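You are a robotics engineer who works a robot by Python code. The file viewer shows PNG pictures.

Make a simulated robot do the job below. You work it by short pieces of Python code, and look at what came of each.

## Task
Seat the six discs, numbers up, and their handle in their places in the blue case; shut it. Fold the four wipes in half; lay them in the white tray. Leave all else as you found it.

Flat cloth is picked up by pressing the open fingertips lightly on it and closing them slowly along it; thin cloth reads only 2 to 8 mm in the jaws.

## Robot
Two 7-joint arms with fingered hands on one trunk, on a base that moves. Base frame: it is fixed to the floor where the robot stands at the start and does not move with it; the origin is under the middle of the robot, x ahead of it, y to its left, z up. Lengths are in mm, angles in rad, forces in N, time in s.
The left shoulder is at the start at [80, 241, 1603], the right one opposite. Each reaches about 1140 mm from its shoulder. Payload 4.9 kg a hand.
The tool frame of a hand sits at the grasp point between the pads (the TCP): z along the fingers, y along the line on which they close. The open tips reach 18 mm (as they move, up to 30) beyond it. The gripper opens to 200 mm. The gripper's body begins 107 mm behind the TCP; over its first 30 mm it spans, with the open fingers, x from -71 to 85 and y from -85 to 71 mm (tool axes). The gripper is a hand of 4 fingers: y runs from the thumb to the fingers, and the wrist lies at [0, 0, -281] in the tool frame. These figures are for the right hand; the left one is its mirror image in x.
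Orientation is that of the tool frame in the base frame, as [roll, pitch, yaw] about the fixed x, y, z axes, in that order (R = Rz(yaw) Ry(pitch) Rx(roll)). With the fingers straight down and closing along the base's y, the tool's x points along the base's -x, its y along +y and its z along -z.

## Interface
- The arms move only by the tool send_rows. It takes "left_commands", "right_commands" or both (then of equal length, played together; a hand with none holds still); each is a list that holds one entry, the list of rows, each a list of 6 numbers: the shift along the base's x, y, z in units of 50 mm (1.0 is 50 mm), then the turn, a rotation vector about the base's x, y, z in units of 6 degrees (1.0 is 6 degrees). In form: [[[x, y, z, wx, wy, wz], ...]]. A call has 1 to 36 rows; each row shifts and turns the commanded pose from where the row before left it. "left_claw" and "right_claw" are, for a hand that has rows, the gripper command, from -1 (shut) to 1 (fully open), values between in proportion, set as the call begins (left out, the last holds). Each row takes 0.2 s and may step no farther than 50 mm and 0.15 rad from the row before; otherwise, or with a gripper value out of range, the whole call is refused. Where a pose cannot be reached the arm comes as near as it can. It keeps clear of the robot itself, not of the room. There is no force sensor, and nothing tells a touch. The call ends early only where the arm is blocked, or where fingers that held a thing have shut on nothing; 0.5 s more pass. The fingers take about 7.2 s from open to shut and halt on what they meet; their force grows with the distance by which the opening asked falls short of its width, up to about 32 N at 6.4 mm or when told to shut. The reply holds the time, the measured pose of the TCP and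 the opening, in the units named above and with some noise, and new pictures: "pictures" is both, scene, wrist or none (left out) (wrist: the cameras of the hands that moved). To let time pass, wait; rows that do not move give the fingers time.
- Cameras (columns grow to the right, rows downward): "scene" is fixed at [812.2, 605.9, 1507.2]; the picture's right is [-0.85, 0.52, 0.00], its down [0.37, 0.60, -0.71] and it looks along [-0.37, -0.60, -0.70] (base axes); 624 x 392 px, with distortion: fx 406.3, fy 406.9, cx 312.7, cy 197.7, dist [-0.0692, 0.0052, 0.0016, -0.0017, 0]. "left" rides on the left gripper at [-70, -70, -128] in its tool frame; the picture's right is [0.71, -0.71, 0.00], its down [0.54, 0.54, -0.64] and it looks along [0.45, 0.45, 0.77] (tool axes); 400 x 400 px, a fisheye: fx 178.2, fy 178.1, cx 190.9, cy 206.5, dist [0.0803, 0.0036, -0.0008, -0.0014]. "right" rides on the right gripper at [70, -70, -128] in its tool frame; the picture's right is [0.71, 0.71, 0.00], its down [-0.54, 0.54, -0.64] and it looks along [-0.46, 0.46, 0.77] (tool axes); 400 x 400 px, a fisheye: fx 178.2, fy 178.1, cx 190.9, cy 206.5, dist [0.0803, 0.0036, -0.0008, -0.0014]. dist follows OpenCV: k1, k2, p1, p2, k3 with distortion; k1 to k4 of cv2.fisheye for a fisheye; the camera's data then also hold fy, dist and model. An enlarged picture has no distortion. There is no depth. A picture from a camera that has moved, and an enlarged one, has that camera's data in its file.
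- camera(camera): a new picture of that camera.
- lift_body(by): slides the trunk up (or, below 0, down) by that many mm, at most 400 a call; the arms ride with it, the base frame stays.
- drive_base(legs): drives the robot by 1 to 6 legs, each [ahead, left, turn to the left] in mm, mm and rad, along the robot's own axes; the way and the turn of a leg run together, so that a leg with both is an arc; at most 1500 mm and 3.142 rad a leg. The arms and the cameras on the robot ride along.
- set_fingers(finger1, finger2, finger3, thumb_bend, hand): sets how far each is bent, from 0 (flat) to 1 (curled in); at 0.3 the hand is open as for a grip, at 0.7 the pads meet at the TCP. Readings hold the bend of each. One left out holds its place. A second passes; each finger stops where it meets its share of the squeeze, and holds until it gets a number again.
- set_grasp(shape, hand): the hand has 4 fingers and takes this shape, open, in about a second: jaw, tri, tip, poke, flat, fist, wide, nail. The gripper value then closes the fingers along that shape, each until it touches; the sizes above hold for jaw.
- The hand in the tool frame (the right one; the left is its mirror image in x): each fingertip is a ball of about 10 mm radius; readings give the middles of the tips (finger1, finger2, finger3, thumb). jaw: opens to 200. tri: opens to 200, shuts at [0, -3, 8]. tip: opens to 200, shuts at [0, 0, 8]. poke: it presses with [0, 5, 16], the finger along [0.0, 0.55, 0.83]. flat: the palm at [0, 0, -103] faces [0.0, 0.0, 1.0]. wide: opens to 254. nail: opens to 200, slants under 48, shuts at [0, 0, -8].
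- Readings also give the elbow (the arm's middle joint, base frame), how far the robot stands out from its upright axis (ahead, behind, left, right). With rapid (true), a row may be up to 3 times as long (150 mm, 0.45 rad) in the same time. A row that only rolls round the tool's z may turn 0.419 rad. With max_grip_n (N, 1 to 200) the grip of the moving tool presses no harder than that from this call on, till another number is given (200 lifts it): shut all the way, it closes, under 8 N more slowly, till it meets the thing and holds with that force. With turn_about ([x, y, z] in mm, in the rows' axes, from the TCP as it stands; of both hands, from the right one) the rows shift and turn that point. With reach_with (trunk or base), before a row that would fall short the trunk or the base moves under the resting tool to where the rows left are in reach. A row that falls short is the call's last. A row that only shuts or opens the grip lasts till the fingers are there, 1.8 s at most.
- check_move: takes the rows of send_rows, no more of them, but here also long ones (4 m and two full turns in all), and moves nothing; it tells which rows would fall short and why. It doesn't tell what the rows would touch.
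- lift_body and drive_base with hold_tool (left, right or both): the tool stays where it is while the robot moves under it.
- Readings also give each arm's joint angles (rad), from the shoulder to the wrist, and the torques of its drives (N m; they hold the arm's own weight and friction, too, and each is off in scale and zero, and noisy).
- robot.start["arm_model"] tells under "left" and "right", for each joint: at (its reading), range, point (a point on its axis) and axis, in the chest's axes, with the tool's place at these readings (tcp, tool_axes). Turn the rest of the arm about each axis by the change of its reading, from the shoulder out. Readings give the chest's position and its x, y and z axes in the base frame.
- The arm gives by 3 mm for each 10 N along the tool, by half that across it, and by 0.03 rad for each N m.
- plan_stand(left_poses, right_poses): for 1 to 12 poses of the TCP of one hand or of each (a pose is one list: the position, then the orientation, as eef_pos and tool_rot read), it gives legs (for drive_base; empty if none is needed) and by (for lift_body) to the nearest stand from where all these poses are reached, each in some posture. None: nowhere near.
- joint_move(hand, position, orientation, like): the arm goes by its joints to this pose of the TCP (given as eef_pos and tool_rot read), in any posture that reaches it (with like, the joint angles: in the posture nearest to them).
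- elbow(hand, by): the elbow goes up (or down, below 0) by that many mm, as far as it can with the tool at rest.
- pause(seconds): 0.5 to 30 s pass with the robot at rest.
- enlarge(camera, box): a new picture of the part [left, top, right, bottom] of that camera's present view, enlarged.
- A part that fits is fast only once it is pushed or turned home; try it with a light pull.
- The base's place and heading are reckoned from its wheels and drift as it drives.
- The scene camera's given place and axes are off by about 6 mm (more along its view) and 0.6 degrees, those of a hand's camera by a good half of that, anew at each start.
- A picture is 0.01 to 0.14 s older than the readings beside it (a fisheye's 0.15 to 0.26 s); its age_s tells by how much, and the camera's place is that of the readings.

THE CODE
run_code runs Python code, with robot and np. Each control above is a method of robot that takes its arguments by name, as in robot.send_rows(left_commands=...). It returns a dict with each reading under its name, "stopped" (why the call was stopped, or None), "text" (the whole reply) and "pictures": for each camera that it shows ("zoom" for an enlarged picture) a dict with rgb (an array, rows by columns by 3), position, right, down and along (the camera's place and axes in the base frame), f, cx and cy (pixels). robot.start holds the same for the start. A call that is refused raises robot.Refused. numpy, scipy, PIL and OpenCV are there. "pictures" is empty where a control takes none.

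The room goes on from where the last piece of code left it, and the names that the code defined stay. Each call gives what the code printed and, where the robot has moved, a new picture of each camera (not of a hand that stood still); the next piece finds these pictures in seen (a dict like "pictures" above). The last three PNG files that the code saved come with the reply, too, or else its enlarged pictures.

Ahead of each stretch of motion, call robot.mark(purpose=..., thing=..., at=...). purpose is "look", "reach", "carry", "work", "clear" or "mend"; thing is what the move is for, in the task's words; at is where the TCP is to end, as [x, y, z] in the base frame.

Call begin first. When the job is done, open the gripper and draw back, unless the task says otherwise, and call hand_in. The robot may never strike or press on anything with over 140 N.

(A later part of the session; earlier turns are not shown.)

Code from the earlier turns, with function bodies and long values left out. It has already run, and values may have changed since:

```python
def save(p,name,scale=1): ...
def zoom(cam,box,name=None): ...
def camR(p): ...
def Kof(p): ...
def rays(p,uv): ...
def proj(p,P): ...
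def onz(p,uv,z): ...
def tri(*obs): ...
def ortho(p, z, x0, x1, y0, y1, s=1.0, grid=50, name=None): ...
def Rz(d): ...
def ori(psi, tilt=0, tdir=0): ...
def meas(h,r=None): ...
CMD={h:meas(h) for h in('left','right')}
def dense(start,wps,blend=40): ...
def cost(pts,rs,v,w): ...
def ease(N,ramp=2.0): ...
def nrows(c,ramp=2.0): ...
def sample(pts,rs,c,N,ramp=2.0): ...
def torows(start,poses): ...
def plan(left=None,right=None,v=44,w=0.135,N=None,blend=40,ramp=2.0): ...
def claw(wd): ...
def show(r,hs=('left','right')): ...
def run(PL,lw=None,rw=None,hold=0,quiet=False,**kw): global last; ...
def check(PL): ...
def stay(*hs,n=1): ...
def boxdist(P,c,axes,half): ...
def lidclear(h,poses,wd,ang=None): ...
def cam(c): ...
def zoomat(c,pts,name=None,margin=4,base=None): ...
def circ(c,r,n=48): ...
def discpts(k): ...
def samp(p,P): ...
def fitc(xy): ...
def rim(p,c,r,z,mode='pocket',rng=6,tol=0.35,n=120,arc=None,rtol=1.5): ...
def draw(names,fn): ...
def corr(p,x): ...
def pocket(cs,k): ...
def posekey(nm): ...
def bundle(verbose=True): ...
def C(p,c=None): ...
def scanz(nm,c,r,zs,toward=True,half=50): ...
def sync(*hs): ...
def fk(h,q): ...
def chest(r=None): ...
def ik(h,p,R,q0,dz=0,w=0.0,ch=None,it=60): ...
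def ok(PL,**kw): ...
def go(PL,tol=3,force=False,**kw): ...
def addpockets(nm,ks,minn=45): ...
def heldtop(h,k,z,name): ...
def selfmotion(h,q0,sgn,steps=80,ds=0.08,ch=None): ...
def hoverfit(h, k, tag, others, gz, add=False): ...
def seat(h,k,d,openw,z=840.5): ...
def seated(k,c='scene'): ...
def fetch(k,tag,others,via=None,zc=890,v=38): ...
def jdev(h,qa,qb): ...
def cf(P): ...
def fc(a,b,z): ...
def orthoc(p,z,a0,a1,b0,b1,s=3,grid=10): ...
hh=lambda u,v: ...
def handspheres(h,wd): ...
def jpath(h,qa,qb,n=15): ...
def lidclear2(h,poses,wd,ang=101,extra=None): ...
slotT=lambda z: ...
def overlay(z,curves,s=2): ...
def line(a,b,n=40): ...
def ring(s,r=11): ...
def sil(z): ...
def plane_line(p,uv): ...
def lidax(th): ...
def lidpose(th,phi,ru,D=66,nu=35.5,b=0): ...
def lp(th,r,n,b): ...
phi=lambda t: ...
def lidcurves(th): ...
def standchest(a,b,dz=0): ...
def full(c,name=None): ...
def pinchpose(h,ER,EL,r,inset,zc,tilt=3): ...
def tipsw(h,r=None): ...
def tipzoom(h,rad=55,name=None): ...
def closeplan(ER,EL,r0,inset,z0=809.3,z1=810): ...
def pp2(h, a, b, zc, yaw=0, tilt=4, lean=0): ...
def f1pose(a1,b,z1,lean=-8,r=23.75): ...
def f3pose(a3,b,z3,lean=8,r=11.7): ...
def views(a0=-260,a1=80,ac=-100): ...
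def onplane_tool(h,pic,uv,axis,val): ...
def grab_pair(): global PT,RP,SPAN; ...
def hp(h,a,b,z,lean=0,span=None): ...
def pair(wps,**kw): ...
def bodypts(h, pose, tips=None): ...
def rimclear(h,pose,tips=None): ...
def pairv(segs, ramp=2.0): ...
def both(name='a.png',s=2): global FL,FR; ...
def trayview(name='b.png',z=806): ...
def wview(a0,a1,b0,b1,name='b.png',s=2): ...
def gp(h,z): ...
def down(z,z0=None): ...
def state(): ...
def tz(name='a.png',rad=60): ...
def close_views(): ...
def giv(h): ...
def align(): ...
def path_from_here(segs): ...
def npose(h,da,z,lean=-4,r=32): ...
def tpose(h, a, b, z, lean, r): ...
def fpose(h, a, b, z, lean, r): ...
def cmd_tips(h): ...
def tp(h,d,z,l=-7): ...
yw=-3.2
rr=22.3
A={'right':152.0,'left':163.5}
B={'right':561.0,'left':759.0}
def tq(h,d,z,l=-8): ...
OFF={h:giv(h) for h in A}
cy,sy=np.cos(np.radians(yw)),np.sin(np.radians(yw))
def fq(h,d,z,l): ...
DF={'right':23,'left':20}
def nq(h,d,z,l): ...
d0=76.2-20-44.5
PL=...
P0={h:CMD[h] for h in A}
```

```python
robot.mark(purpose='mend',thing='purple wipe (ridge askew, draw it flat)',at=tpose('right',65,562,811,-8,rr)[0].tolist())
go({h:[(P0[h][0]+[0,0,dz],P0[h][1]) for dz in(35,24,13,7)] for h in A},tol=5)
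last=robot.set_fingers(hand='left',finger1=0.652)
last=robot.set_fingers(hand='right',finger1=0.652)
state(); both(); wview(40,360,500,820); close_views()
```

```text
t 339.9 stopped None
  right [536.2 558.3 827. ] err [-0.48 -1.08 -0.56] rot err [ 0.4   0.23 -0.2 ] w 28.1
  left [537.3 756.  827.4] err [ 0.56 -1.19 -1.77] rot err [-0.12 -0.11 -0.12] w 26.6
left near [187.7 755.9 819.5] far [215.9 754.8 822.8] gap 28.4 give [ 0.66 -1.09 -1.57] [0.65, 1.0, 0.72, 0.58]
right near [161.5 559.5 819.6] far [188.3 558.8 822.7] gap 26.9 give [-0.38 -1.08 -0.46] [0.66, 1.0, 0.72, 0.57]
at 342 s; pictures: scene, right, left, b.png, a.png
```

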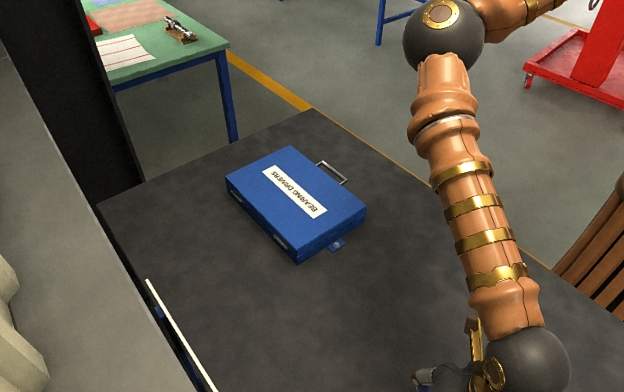

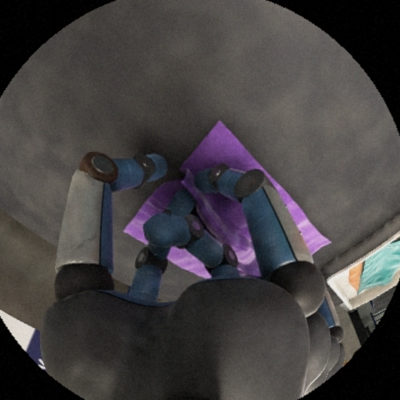

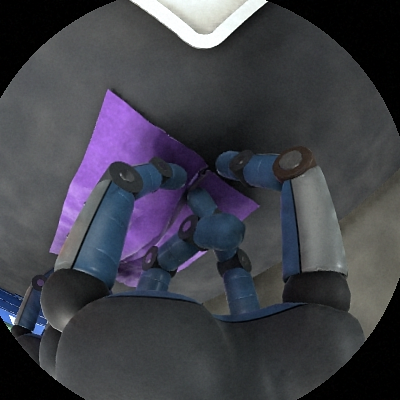

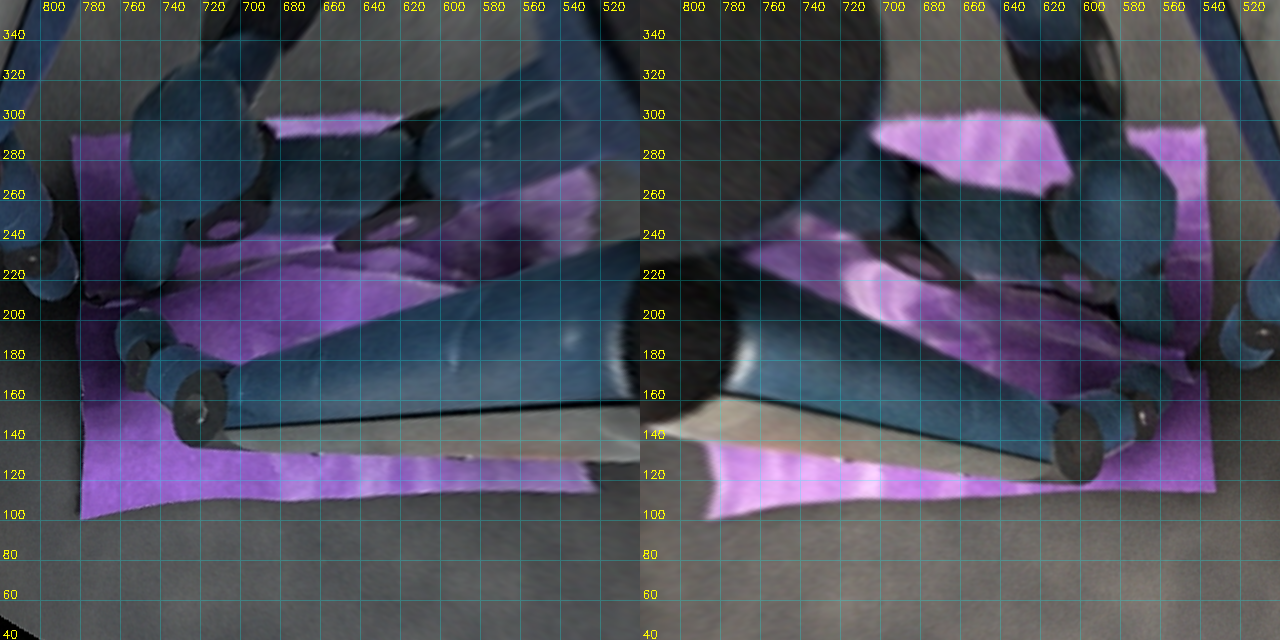

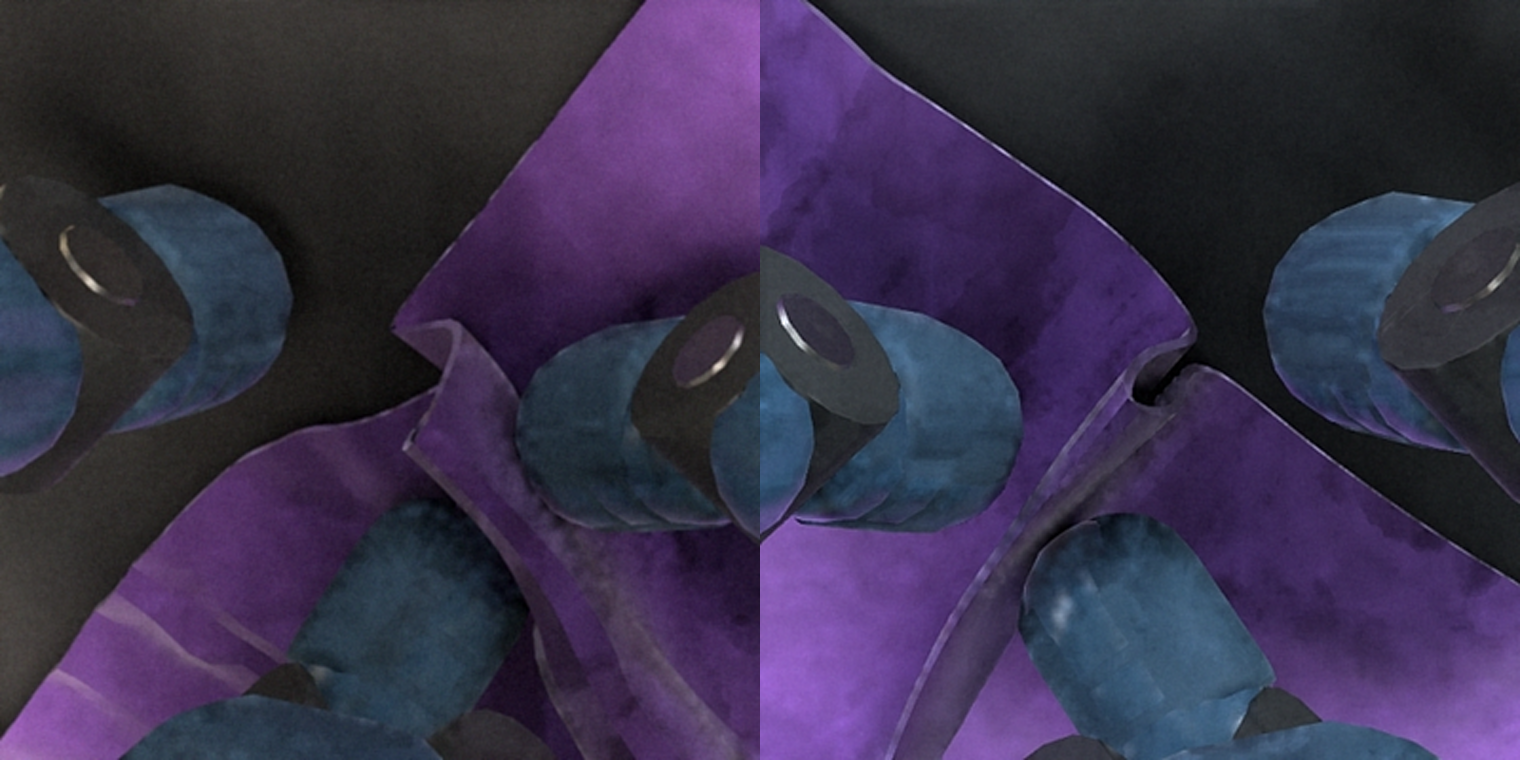

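```python
yw=-1.5; cy,sy=np.cos(np.radians(yw)),np.sin(np.radians(yw))
E={'right':(127.0,560.0),'left':(125.0,757.0)}; TR={'right':88,'left':80}
def eq(h,d,z,l=-13): return tpose(h,E[h][0]+d*cy,E[h][1]+d*sy,z-OFF[h],l,rr)
PL=plan(**{h:[(CMD[h][0]+[0,0,32],CMD[h][1]),eq(h,3,845),eq(h,0,816)] for h in E},v=18,blend=14)
for h in E: PL[h]+=[eq(h,0,812),eq(h,0,810.4)]+[eq(h,-TR[h]*f,810.4) for f in(0.03,0.12,0.24,0.37,0.5,0.63,0.76,0.88,0.97,1)]
print(len(PL['left']))
go(PL,tol=6)
state(); both(); wview(0,340,500,820)
```

```text
20
t 346.1 stopped None
  left [393.7 738.4 824.2] err [ 0.21 -1.78 -1.3 ] rot err [ 0.03 -0.41  0.07] w 31.2
  right [413.2 544.4 823.7] err [-0.3  -1.04 -0.6 ] rot err [ 0.41 -0.08 -0.14] w 32.3
left near [ 44.9 756.6 811.8] far [ 71.9 756.5 820.7] gap 28.4 give [ 0.21 -1.78 -1.3 ] [0.65, 1.0, 0.72, 0.58]
right near [ 39.1 561.2 810.6] far [ 65.3 561.5 820.8] gap 28.1 give [-0.3  -1.04 -0.6 ] [0.65, 1.0, 0.72, 0.57]
at 346 s; pictures: scene, right, left, a.png, b.png
```

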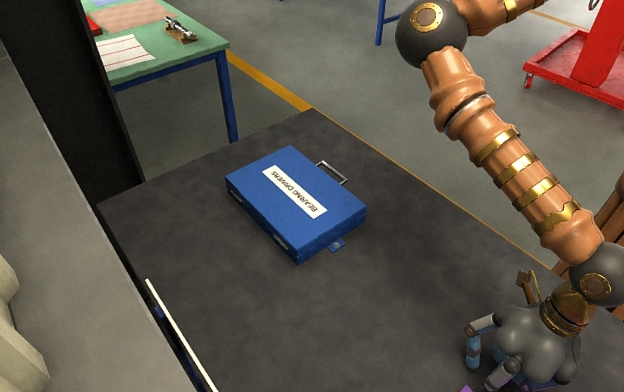

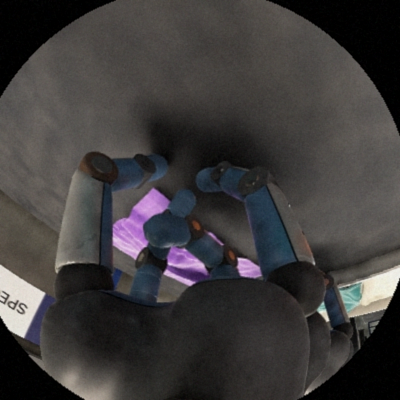

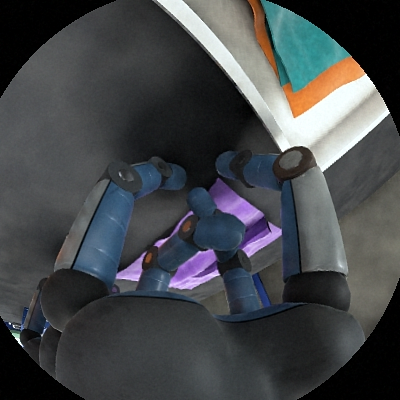

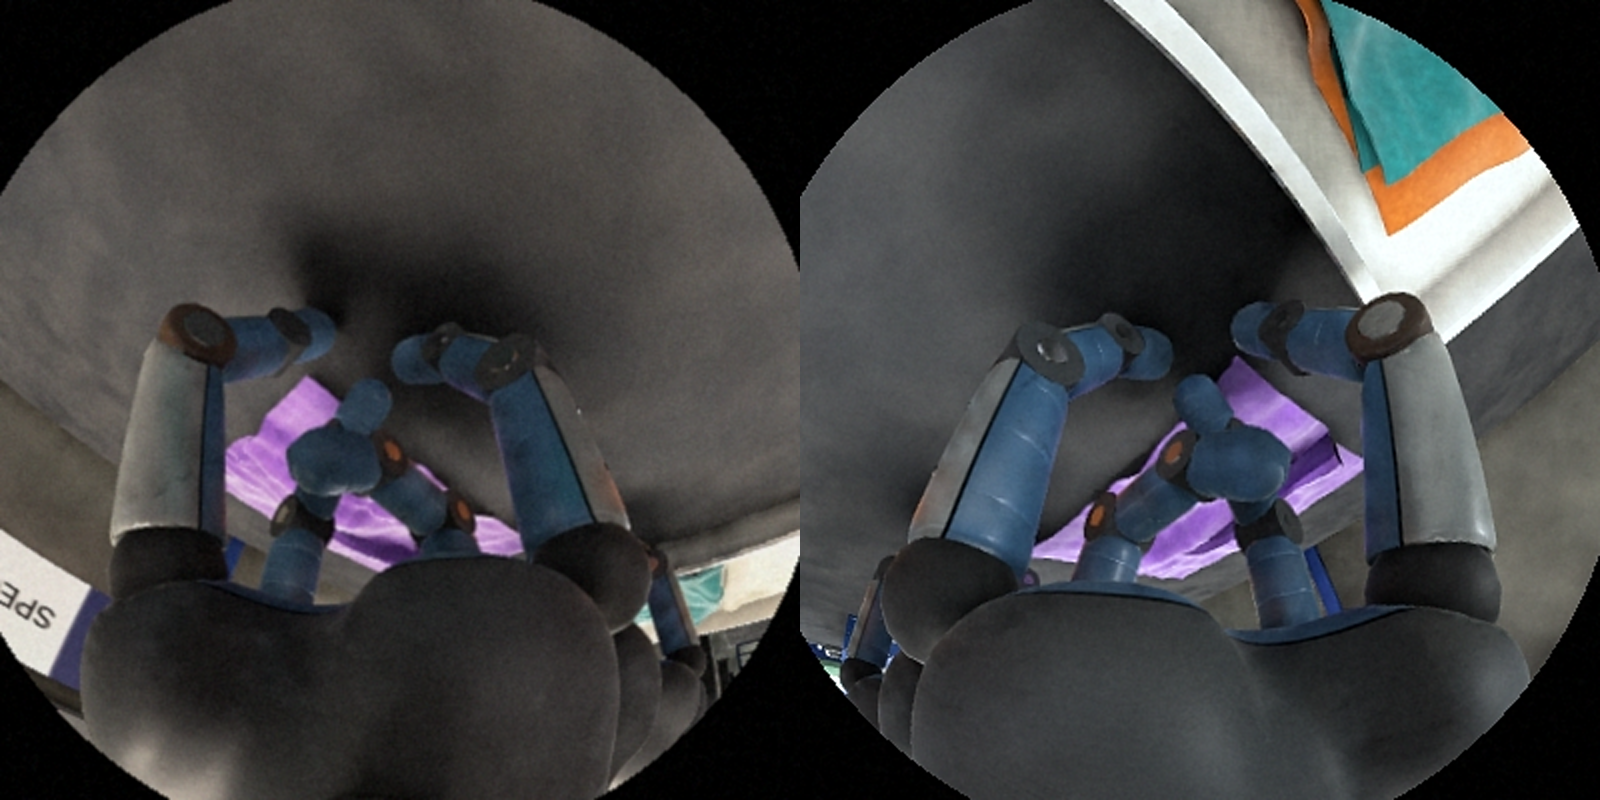

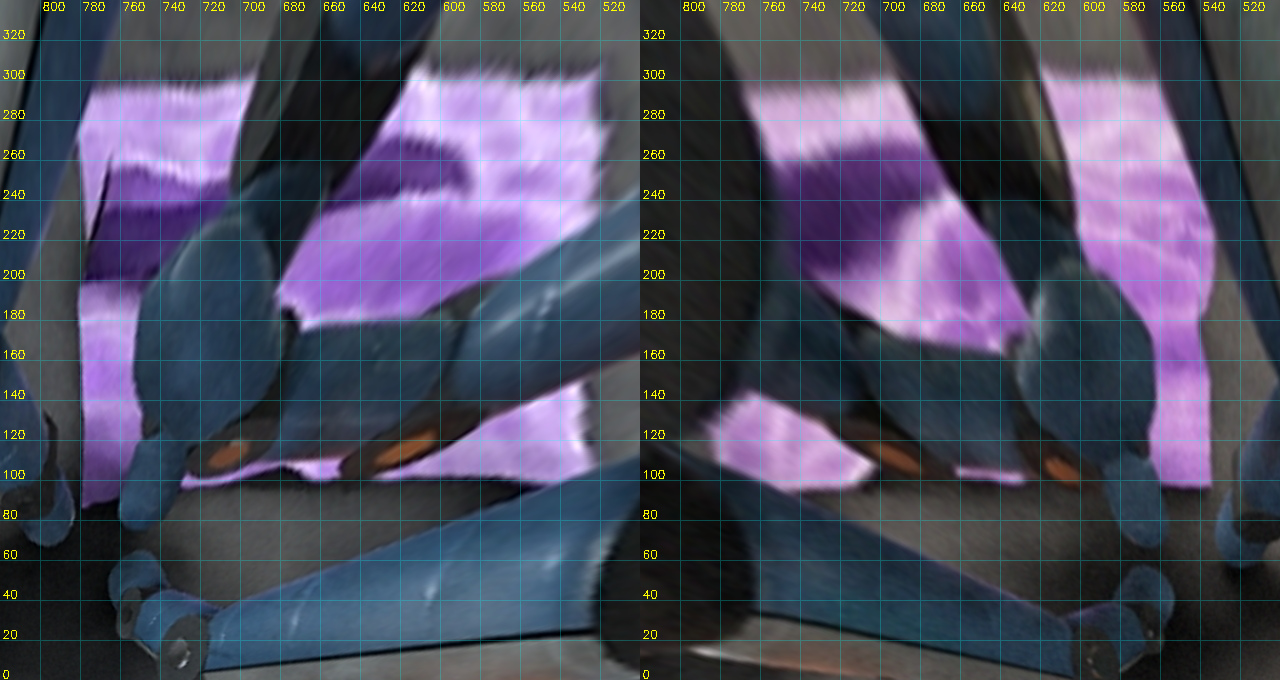

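```python
last=robot.set_fingers(hand='left',finger3=0.652)
last=robot.set_fingers(hand='right',finger3=0.652)
E={'right':(121.0,560.0),'left':(116.0,757.0)}
def eq(h,d,z,l=4): return fpose(h,E[h][0]+d*cy,E[h][1]+d*sy,z-OFF[h],l,rr)
PL=plan(**{h:[eq(h,-24,832,-7),eq(h,0,826,3),eq(h,0,816)] for h in E},v=14,blend=10)
go(PL,tol=6); state(); O2={h:giv(h) for h in E}; print(O2)
OFF=O2
run({h:[eq(h,0,813),eq(h,0,810.6)] for h in E},quiet=True)
state(); print({h:round(giv(h)-OFF[h],2) for h in E}); both(); wview(0,340,500,820)
```

```text
t 349.6 stopped None
  left [423.  741.6 826.6] err [ 0.27 -1.48 -1.22] rot err [ 0.34 -0.07  0.05] w 31.2
  right [454.1 548.3 826.2] err [ 0.43 -1.29 -0.42] rot err [ 0.42 -0.06 -0.27] w 32.7
left near [ 71.6 756.  820.7] far [116.  755.5 817.7] gap 44.5 give [ 0.27 -1.48 -1.22] [0.65, 1.0, 0.65, 0.58]
right near [ 77.2 559.7 819.3] far [121.6 558.9 816.8] gap 44.5 give [ 0.43 -1.29 -0.42] [0.65, 1.0, 0.65, 0.57]
{'right': np.float64(-0.4230483948441588), 'left': np.float64(-1.2230483948441133)}
left near [ 72.3 756.4 814.5] far [116.3 755.8 811.6] gap 44.1 give [ 0.87 -0.98 -0.84] [0.65, 1.0, 0.66, 0.58]
right near [ 76.9 559.9 813.6] far [119.4 559.2 812.4] gap 42.5 give [ 0.13 -1.19  0.06] [0.65, 1.0, 0.66, 0.57]
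{'right': np.float64(0.48), 'left': np.float64(0.38)}
at 350 s; pictures: scene, right, left, a.png, b.png
```

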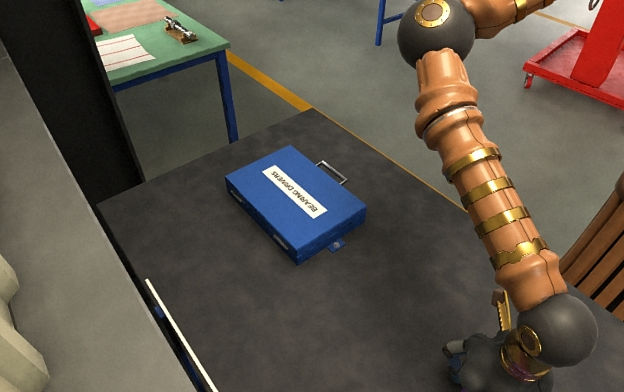

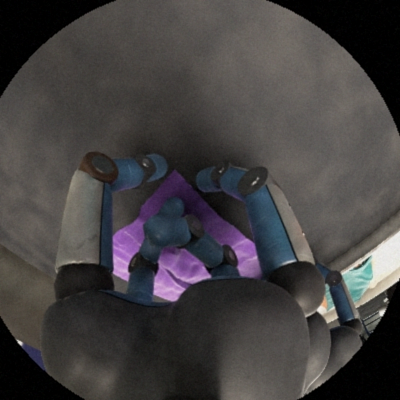

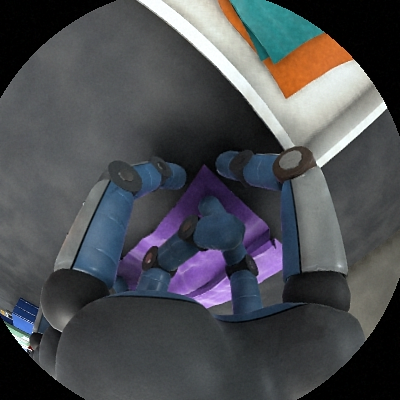

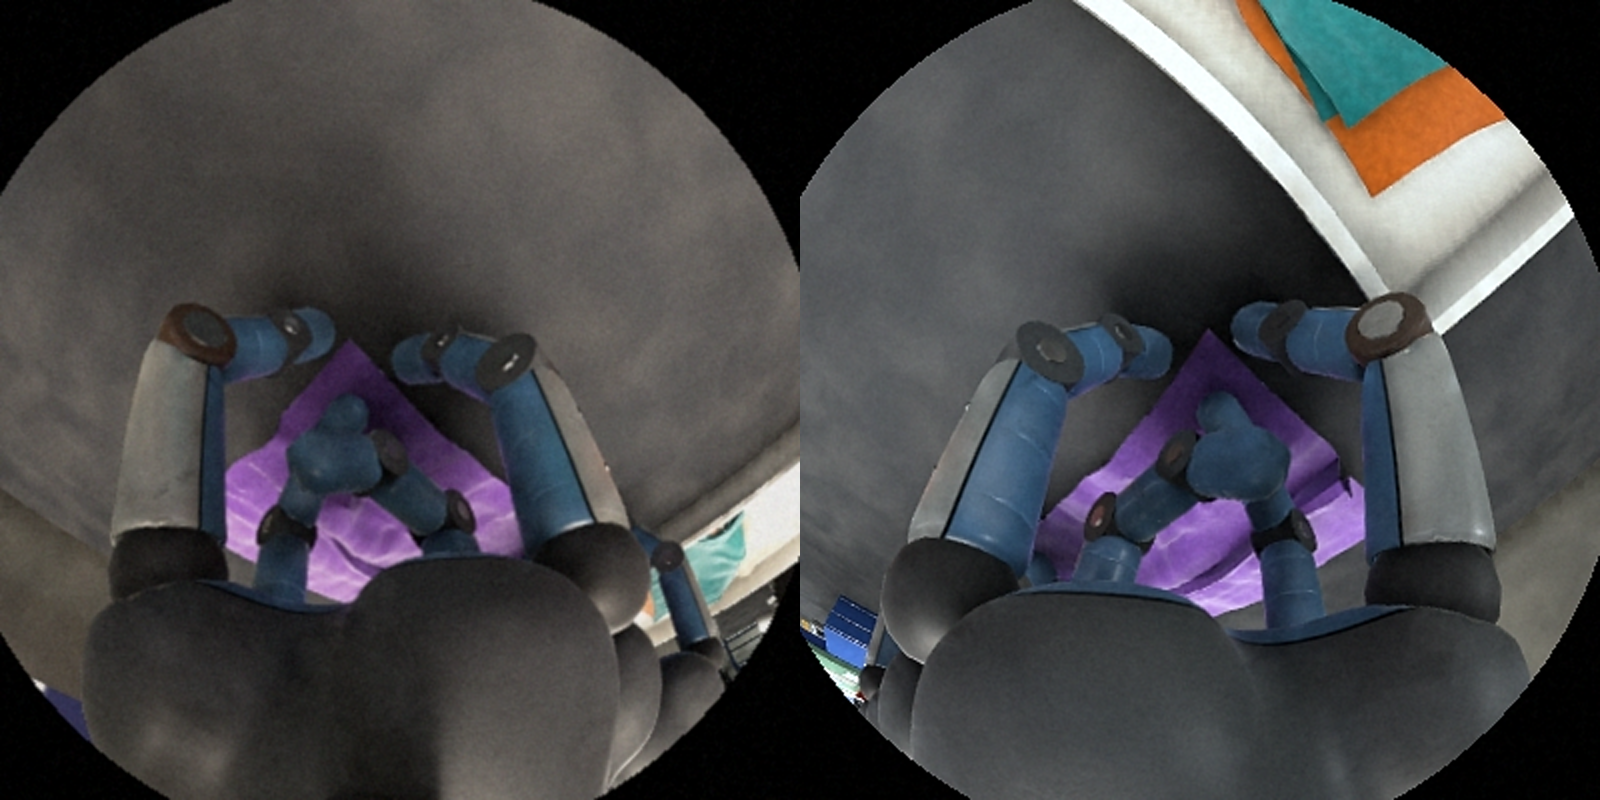

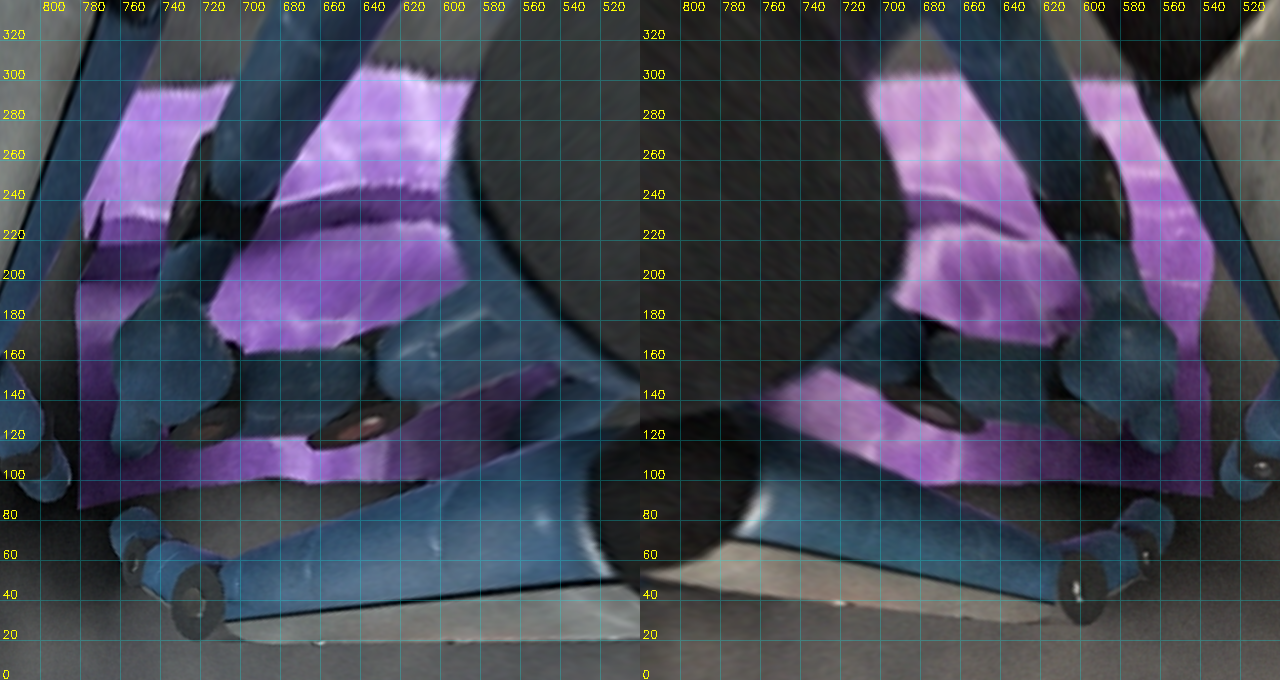

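```python
TR={'right':62,'left':60}
go({h:[eq(h,-TR[h]*f,810.3) for f in(0.01,0.08,0.19,0.31,0.43,0.55,0.67,0.79,0.9,0.97,1)] for h in E},tol=6)
state(); both(); wview(0,340,500,820)
```

```text
t 353.0 stopped None
  right [393.2 542.1 821.4] err [ 1.18 -0.88  1.16] rot err [ 0.53 -0.57 -0.27] w 32.7
  left [364.6 735.8 821.7] err [ 1.53 -0.89  0.66] rot err [ 0.34 -0.59  0.06] w 31.2
left near [ 13.  758.  815.6] far [ 59.7 757.7 811.5] gap 46.8 give [ 1.53 -0.89  0.66] [0.65, 1.0, 0.64, 0.58]
right near [ 16.  561.7 814.3] far [ 61.1 560.9 811.6] gap 45.1 give [ 1.18 -0.88  1.16] [0.65, 1.0, 0.64, 0.57]
at 353 s; pictures: scene, right, left, a.png, b.png
```

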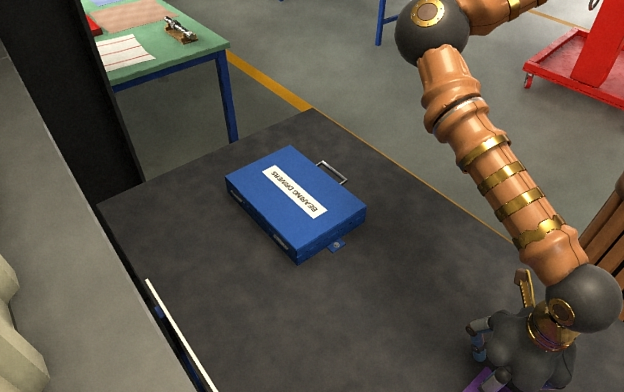

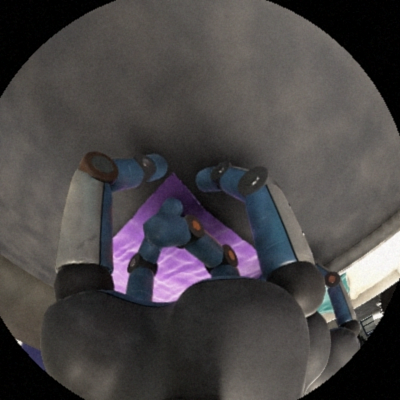

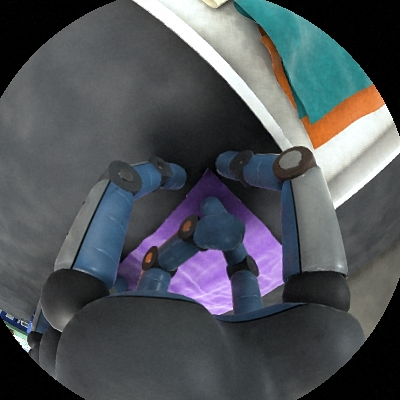

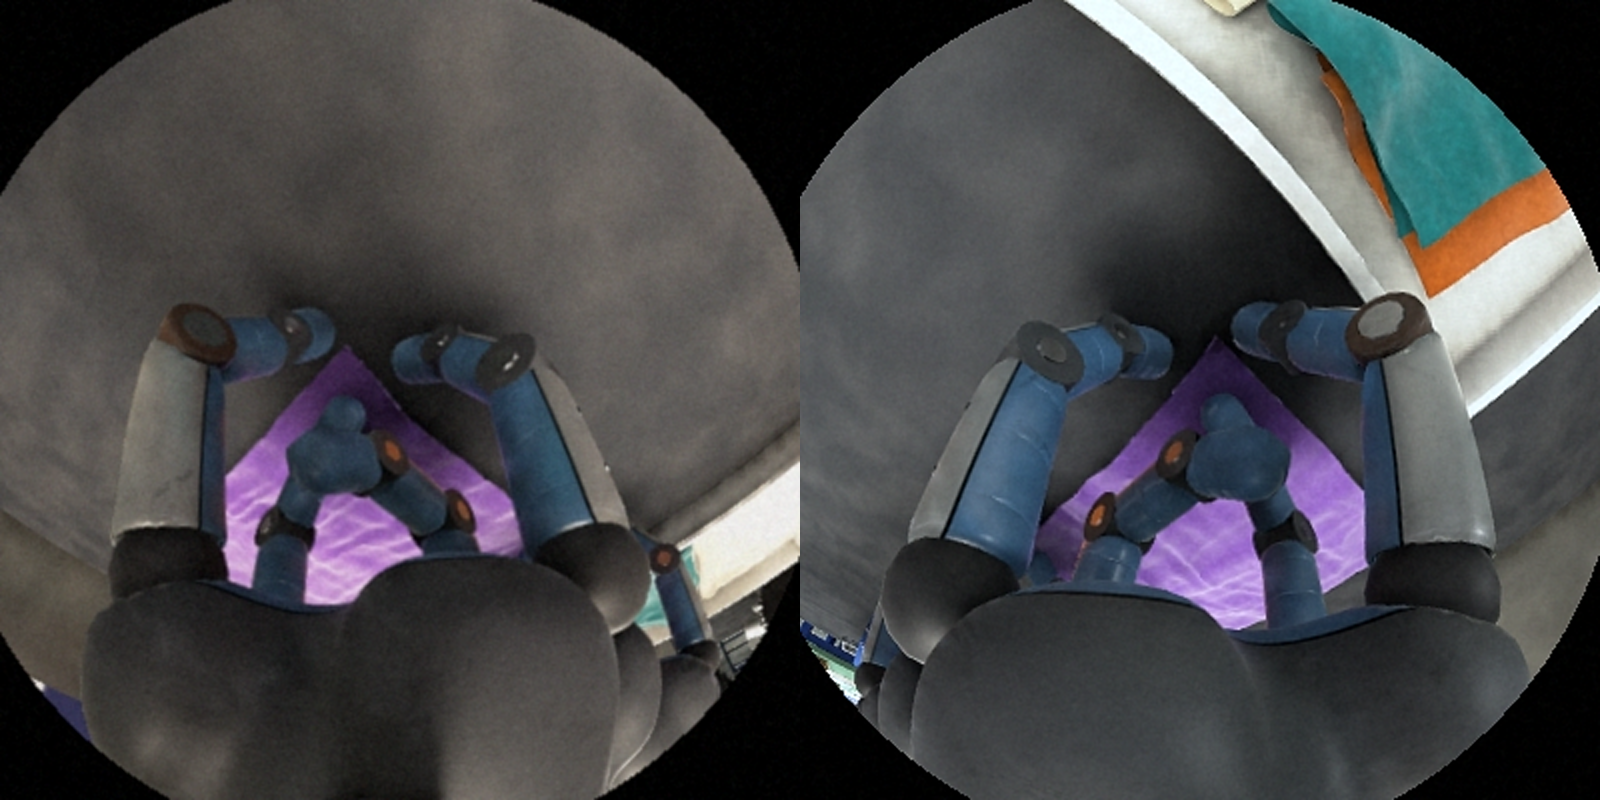

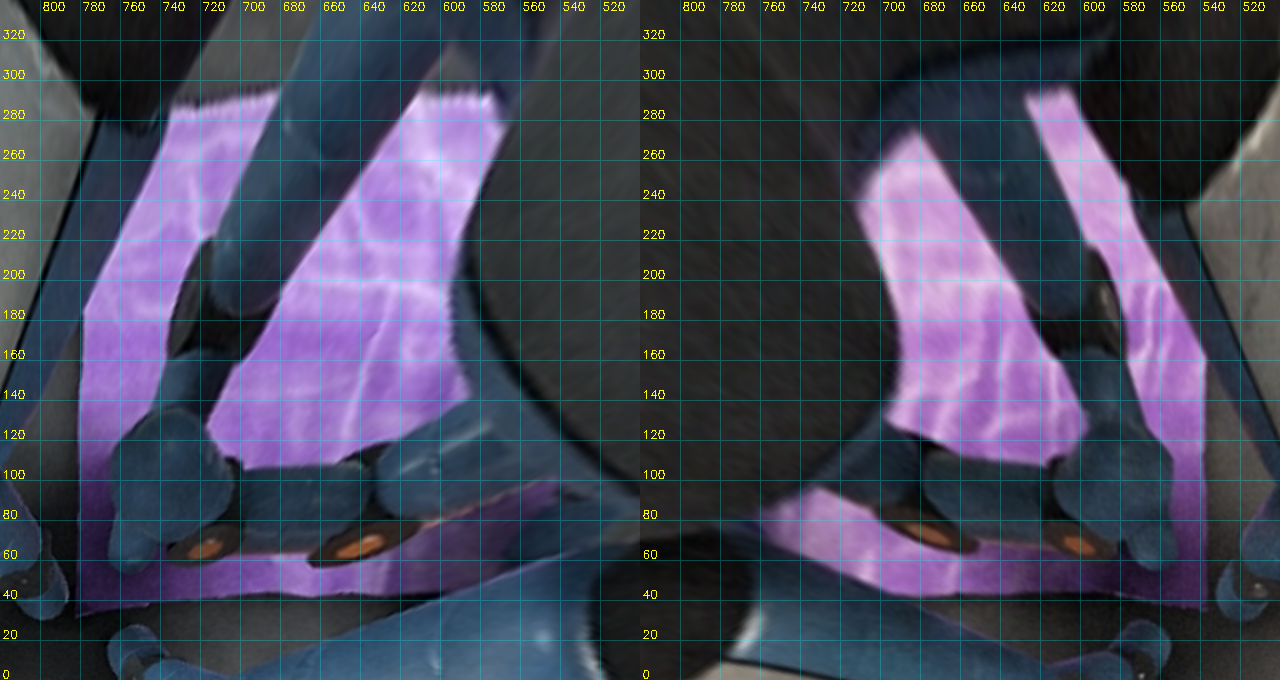

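```python
c0={h:CMD[h] for h in E}
yw=0.3; cy,sy=np.cos(np.radians(yw)),np.sin(np.radians(yw))
A={'right':137.5,'left':136.0}; B={'right':562.0,'left':757.0}
def nq(h,d,z,l=-3.5): return tpose(h,A[h]+d*cy,B[h]+d*sy,z-OFF[h],l,rr)
robot.mark(purpose='reach',thing='purple wipe',at=nq('right',20,811,0)[0].tolist())
PL=plan(**{h:[(c0[h][0]+[0,0,18],c0[h][1]),nq(h,-3,830),nq(h,0,817)] for h in A},v=22,blend=10)
go(PL,tol=6); state(); print({h:giv(h) for h in A}); both(); wview(0,340,500,820)
```

```text
t 355.3 stopped None
  left [485.9 749.6 826.1] err [ 0.2  -1.44 -1.45] rot err [ 0.1   0.02 -0.12] w 31.2
  right [512.8 557.8 826.6] err [-0.07 -1.26 -0.15] rot err [ 0.54 -0.04 -0.17] w 32.7
left near [136.  755.  817.3] far [180.7 755.7 819.4] gap 44.8 give [ 0.2  -1.44 -1.45] [0.65, 1.0, 0.65, 0.58]
right near [137.7 560.7 816.9] far [181.5 560.4 819. ] gap 43.8 give [-0.07 -1.26 -0.15] [0.65, 1.0, 0.65, 0.57]
{'right': np.float64(-0.1500579642233788), 'left': np.float64(-1.4500579642233333)}
at 355 s; pictures: scene, right, left, a.png, b.png
```

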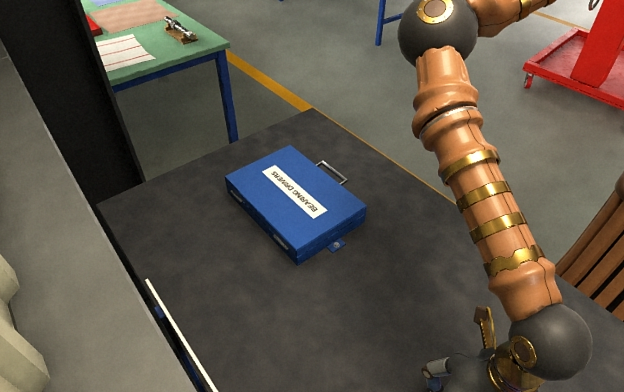

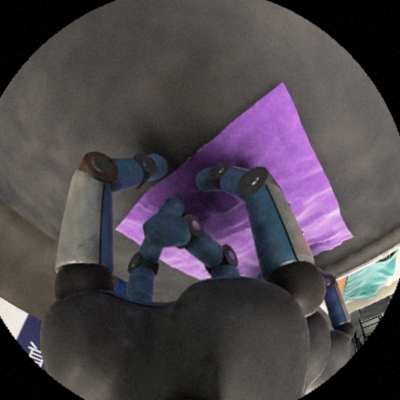

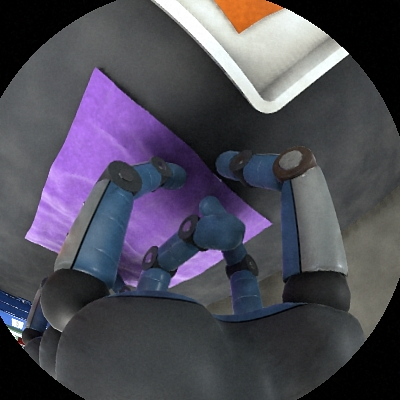

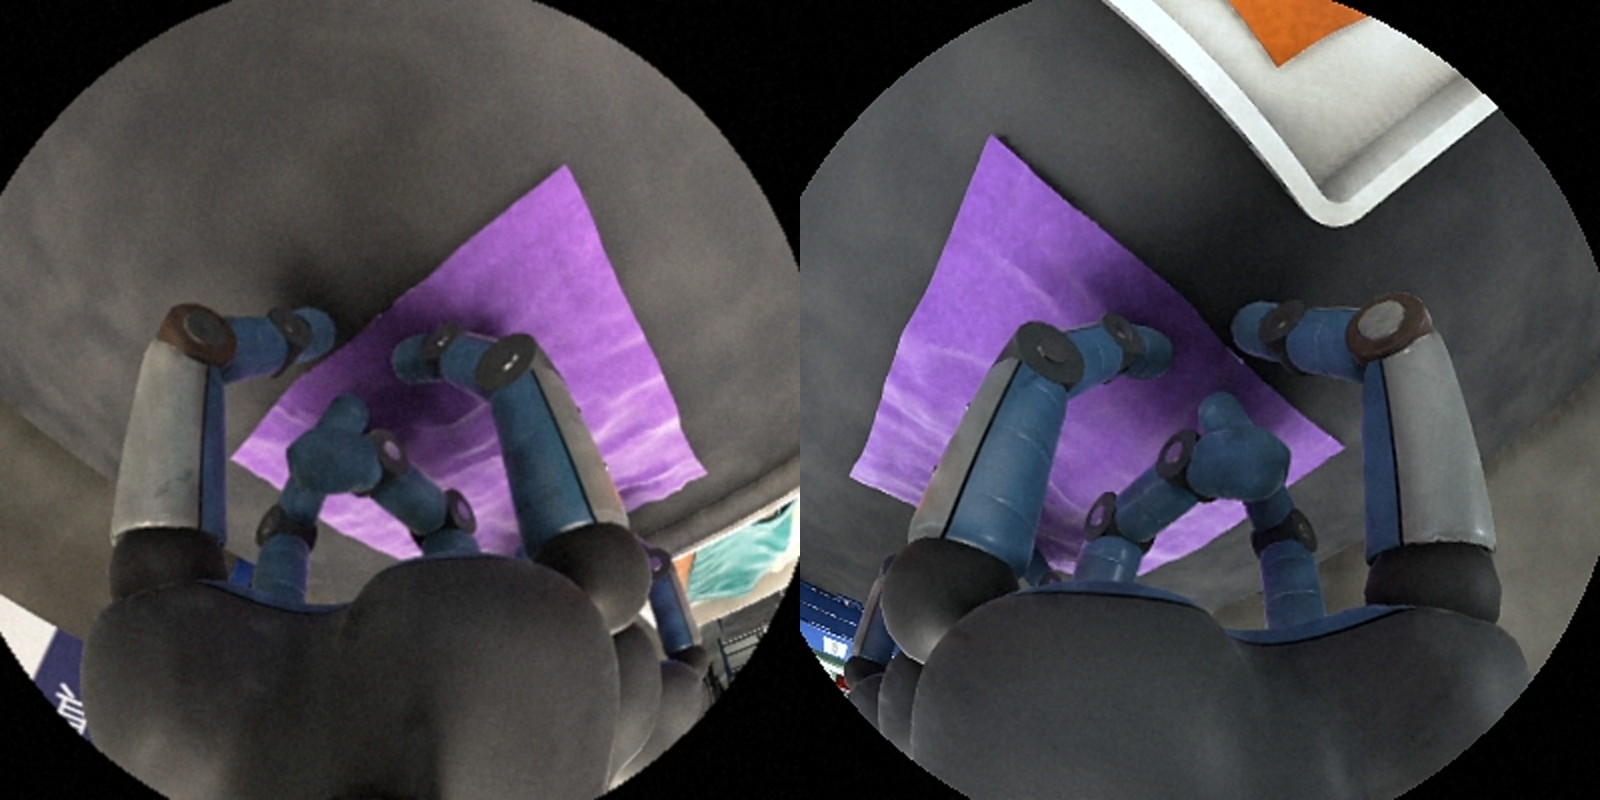

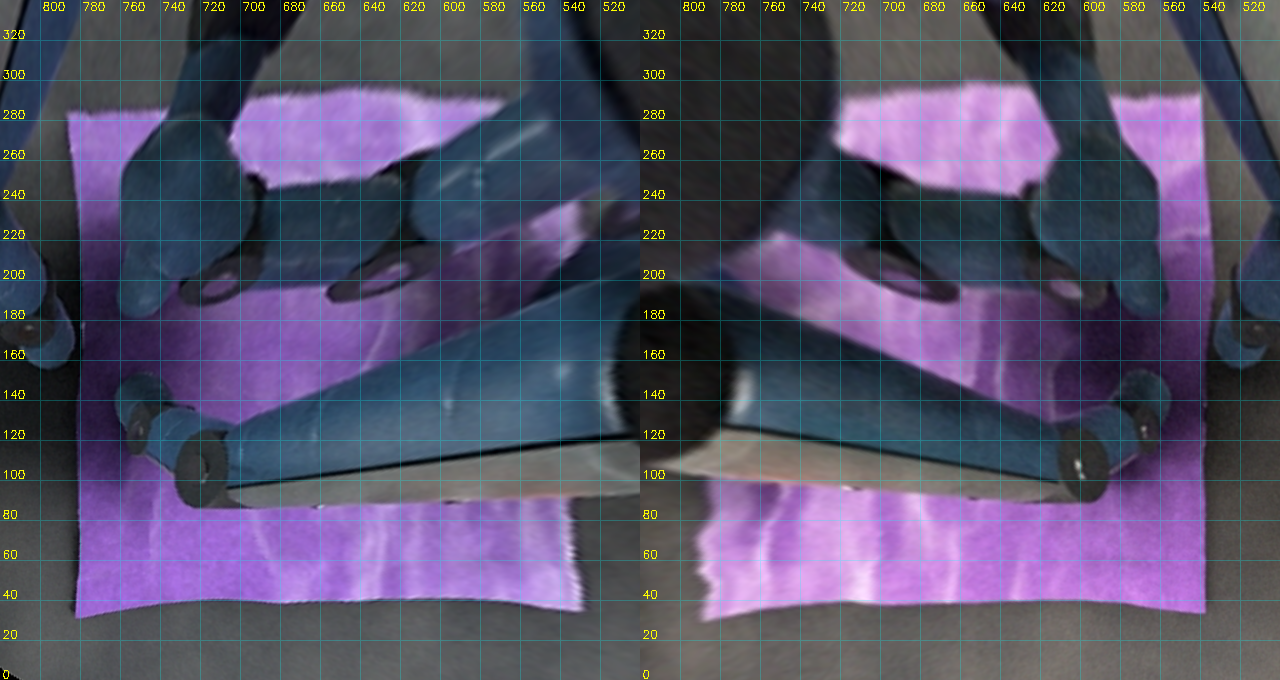

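```python
state(); both('a.png'); wview(0,330,500,820)
print(A,B,OFF,rr,yw)
```

```text
left near [136.  755.  817.3] far [180.7 755.7 819.4] gap 44.8 give [ 0.2  -1.44 -1.45] [0.65, 1.0, 0.65, 0.58]
right near [137.7 560.7 816.9] far [181.5 560.4 819. ] gap 43.8 give [-0.07 -1.26 -0.15] [0.65, 1.0, 0.65, 0.57]
{'right': 137.5, 'left': 136.0} {'right': 562.0, 'left': 757.0} {'right': np.float64(-0.4230483948441588), 'left': np.float64(-1.2230483948441133)} 22.3 0.3
at 355 s; pictures: a.png, b.png
```

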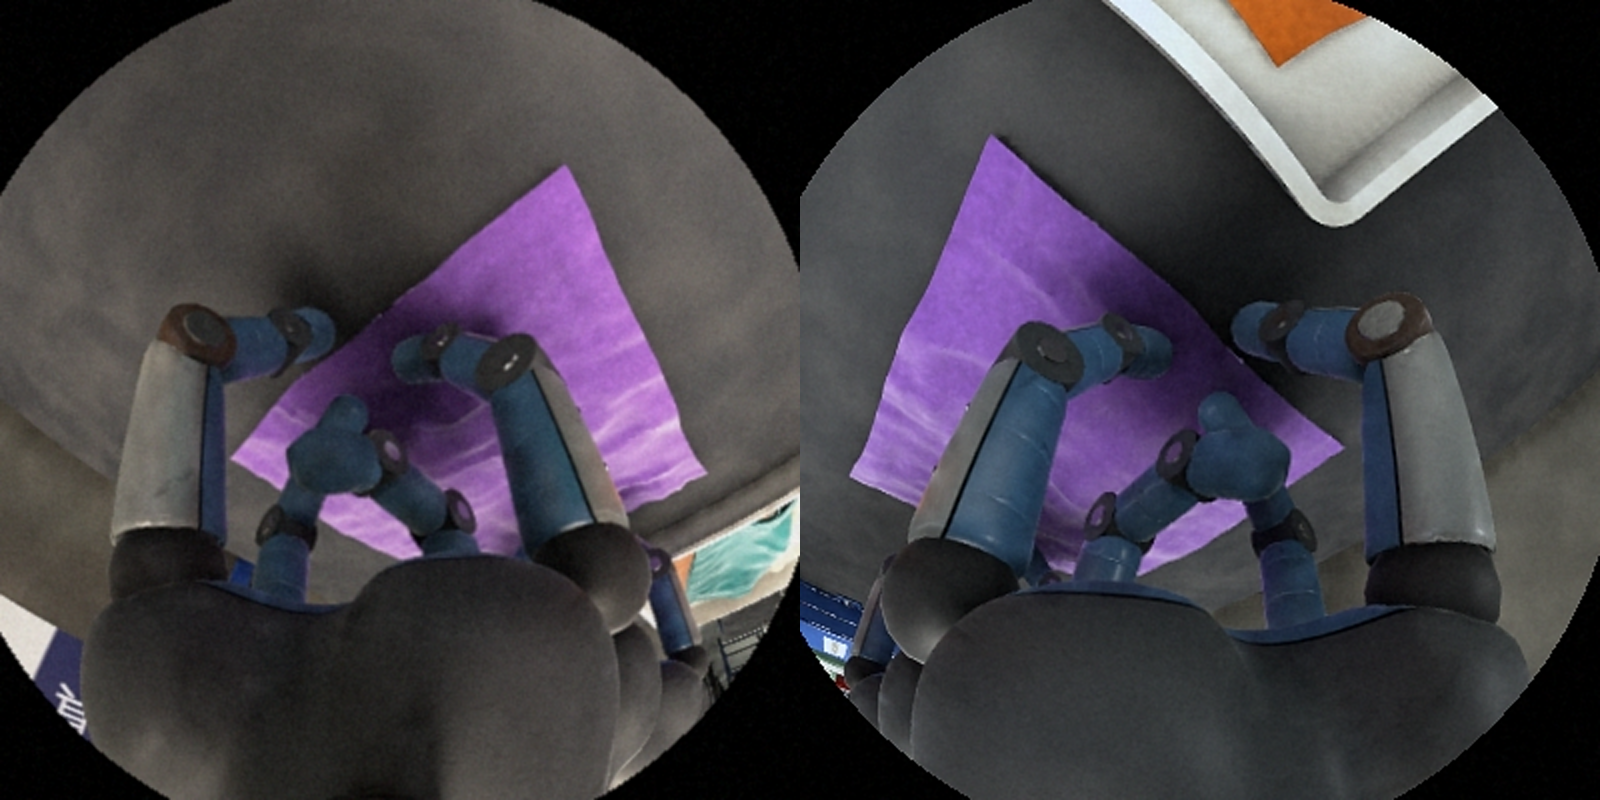

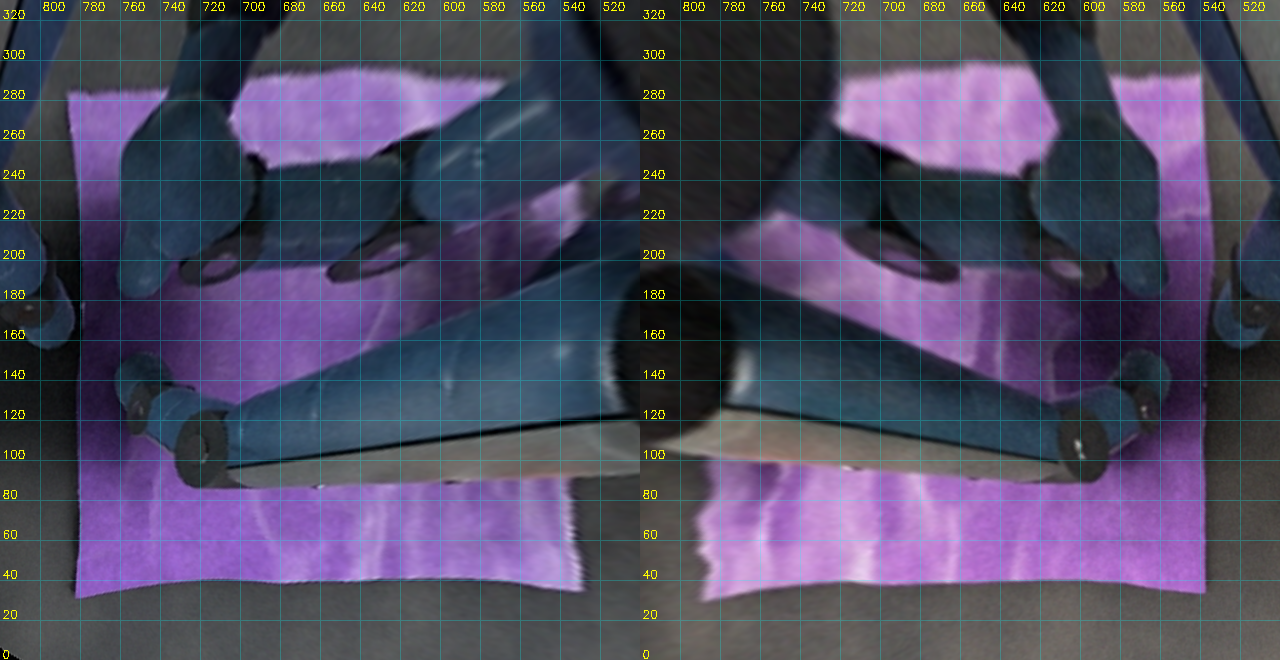

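```python
OFF={'right':-0.3,'left':-1.35}
robot.mark(purpose='work',thing='purple wipe',at=[float(v) for v in nq('right',36,810.8)[0]])
PL={h:[nq(h,0,z) for z in(814.0,812,810.8)] for h in('left','right')}
go(PL,tol=6,quiet=True); state()
```

```text
left near [135.7 754.9 812.1] far [180.4 755.6 814.2] gap 44.8 give [-0.1  -1.54 -0.58] [0.65, 1.0, 0.65, 0.58]
right near [137.3 561.1 811.4] far [180.7 560.6 813. ] gap 43.4 give [-0.87 -1.16  0.17] [0.66, 1.0, 0.65, 0.57]
at 356 s; pictures: scene, right, left
```

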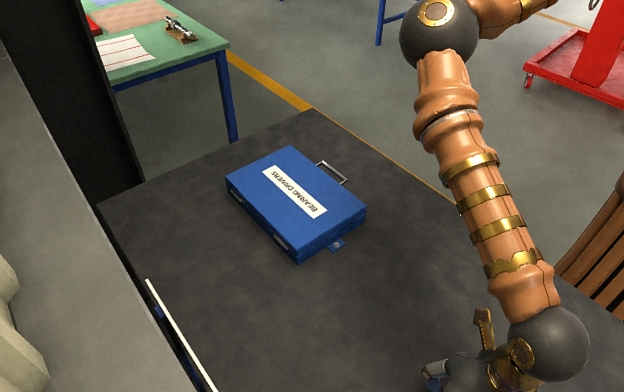

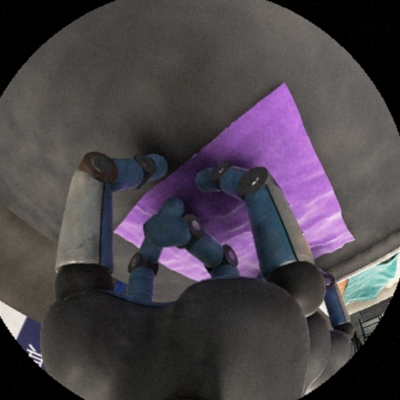

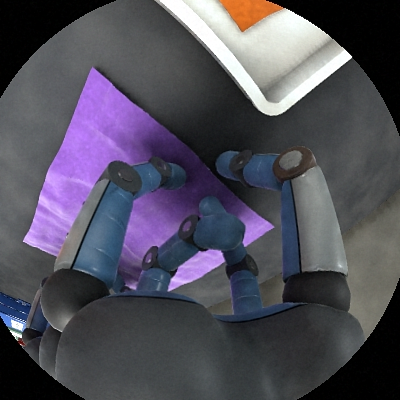

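```python
ZZ={'left':809.9,'right':810.3}
PL={h:[nq(h,d,ZZ[h]) for d in(0.5,5,11,17)] for h in('left','right')}
go(PL,tol=6,quiet=True); state(); both('a.png'); wview(0,330,500,820)
```

```text
left near [158.  755.2 812.6] far [197.3 756.1 812.5] gap 39.3 give [-0.24 -1.18 -1.28] [0.68, 1.0, 0.65, 0.58]
right near [152.6 561.4 811.1] far [196.5 561.1 813.6] gap 44.0 give [-2.01 -0.9   1.47] [0.64, 1.0, 0.65, 0.57]
at 358 s; pictures: scene, right, left, a.png, b.png
```

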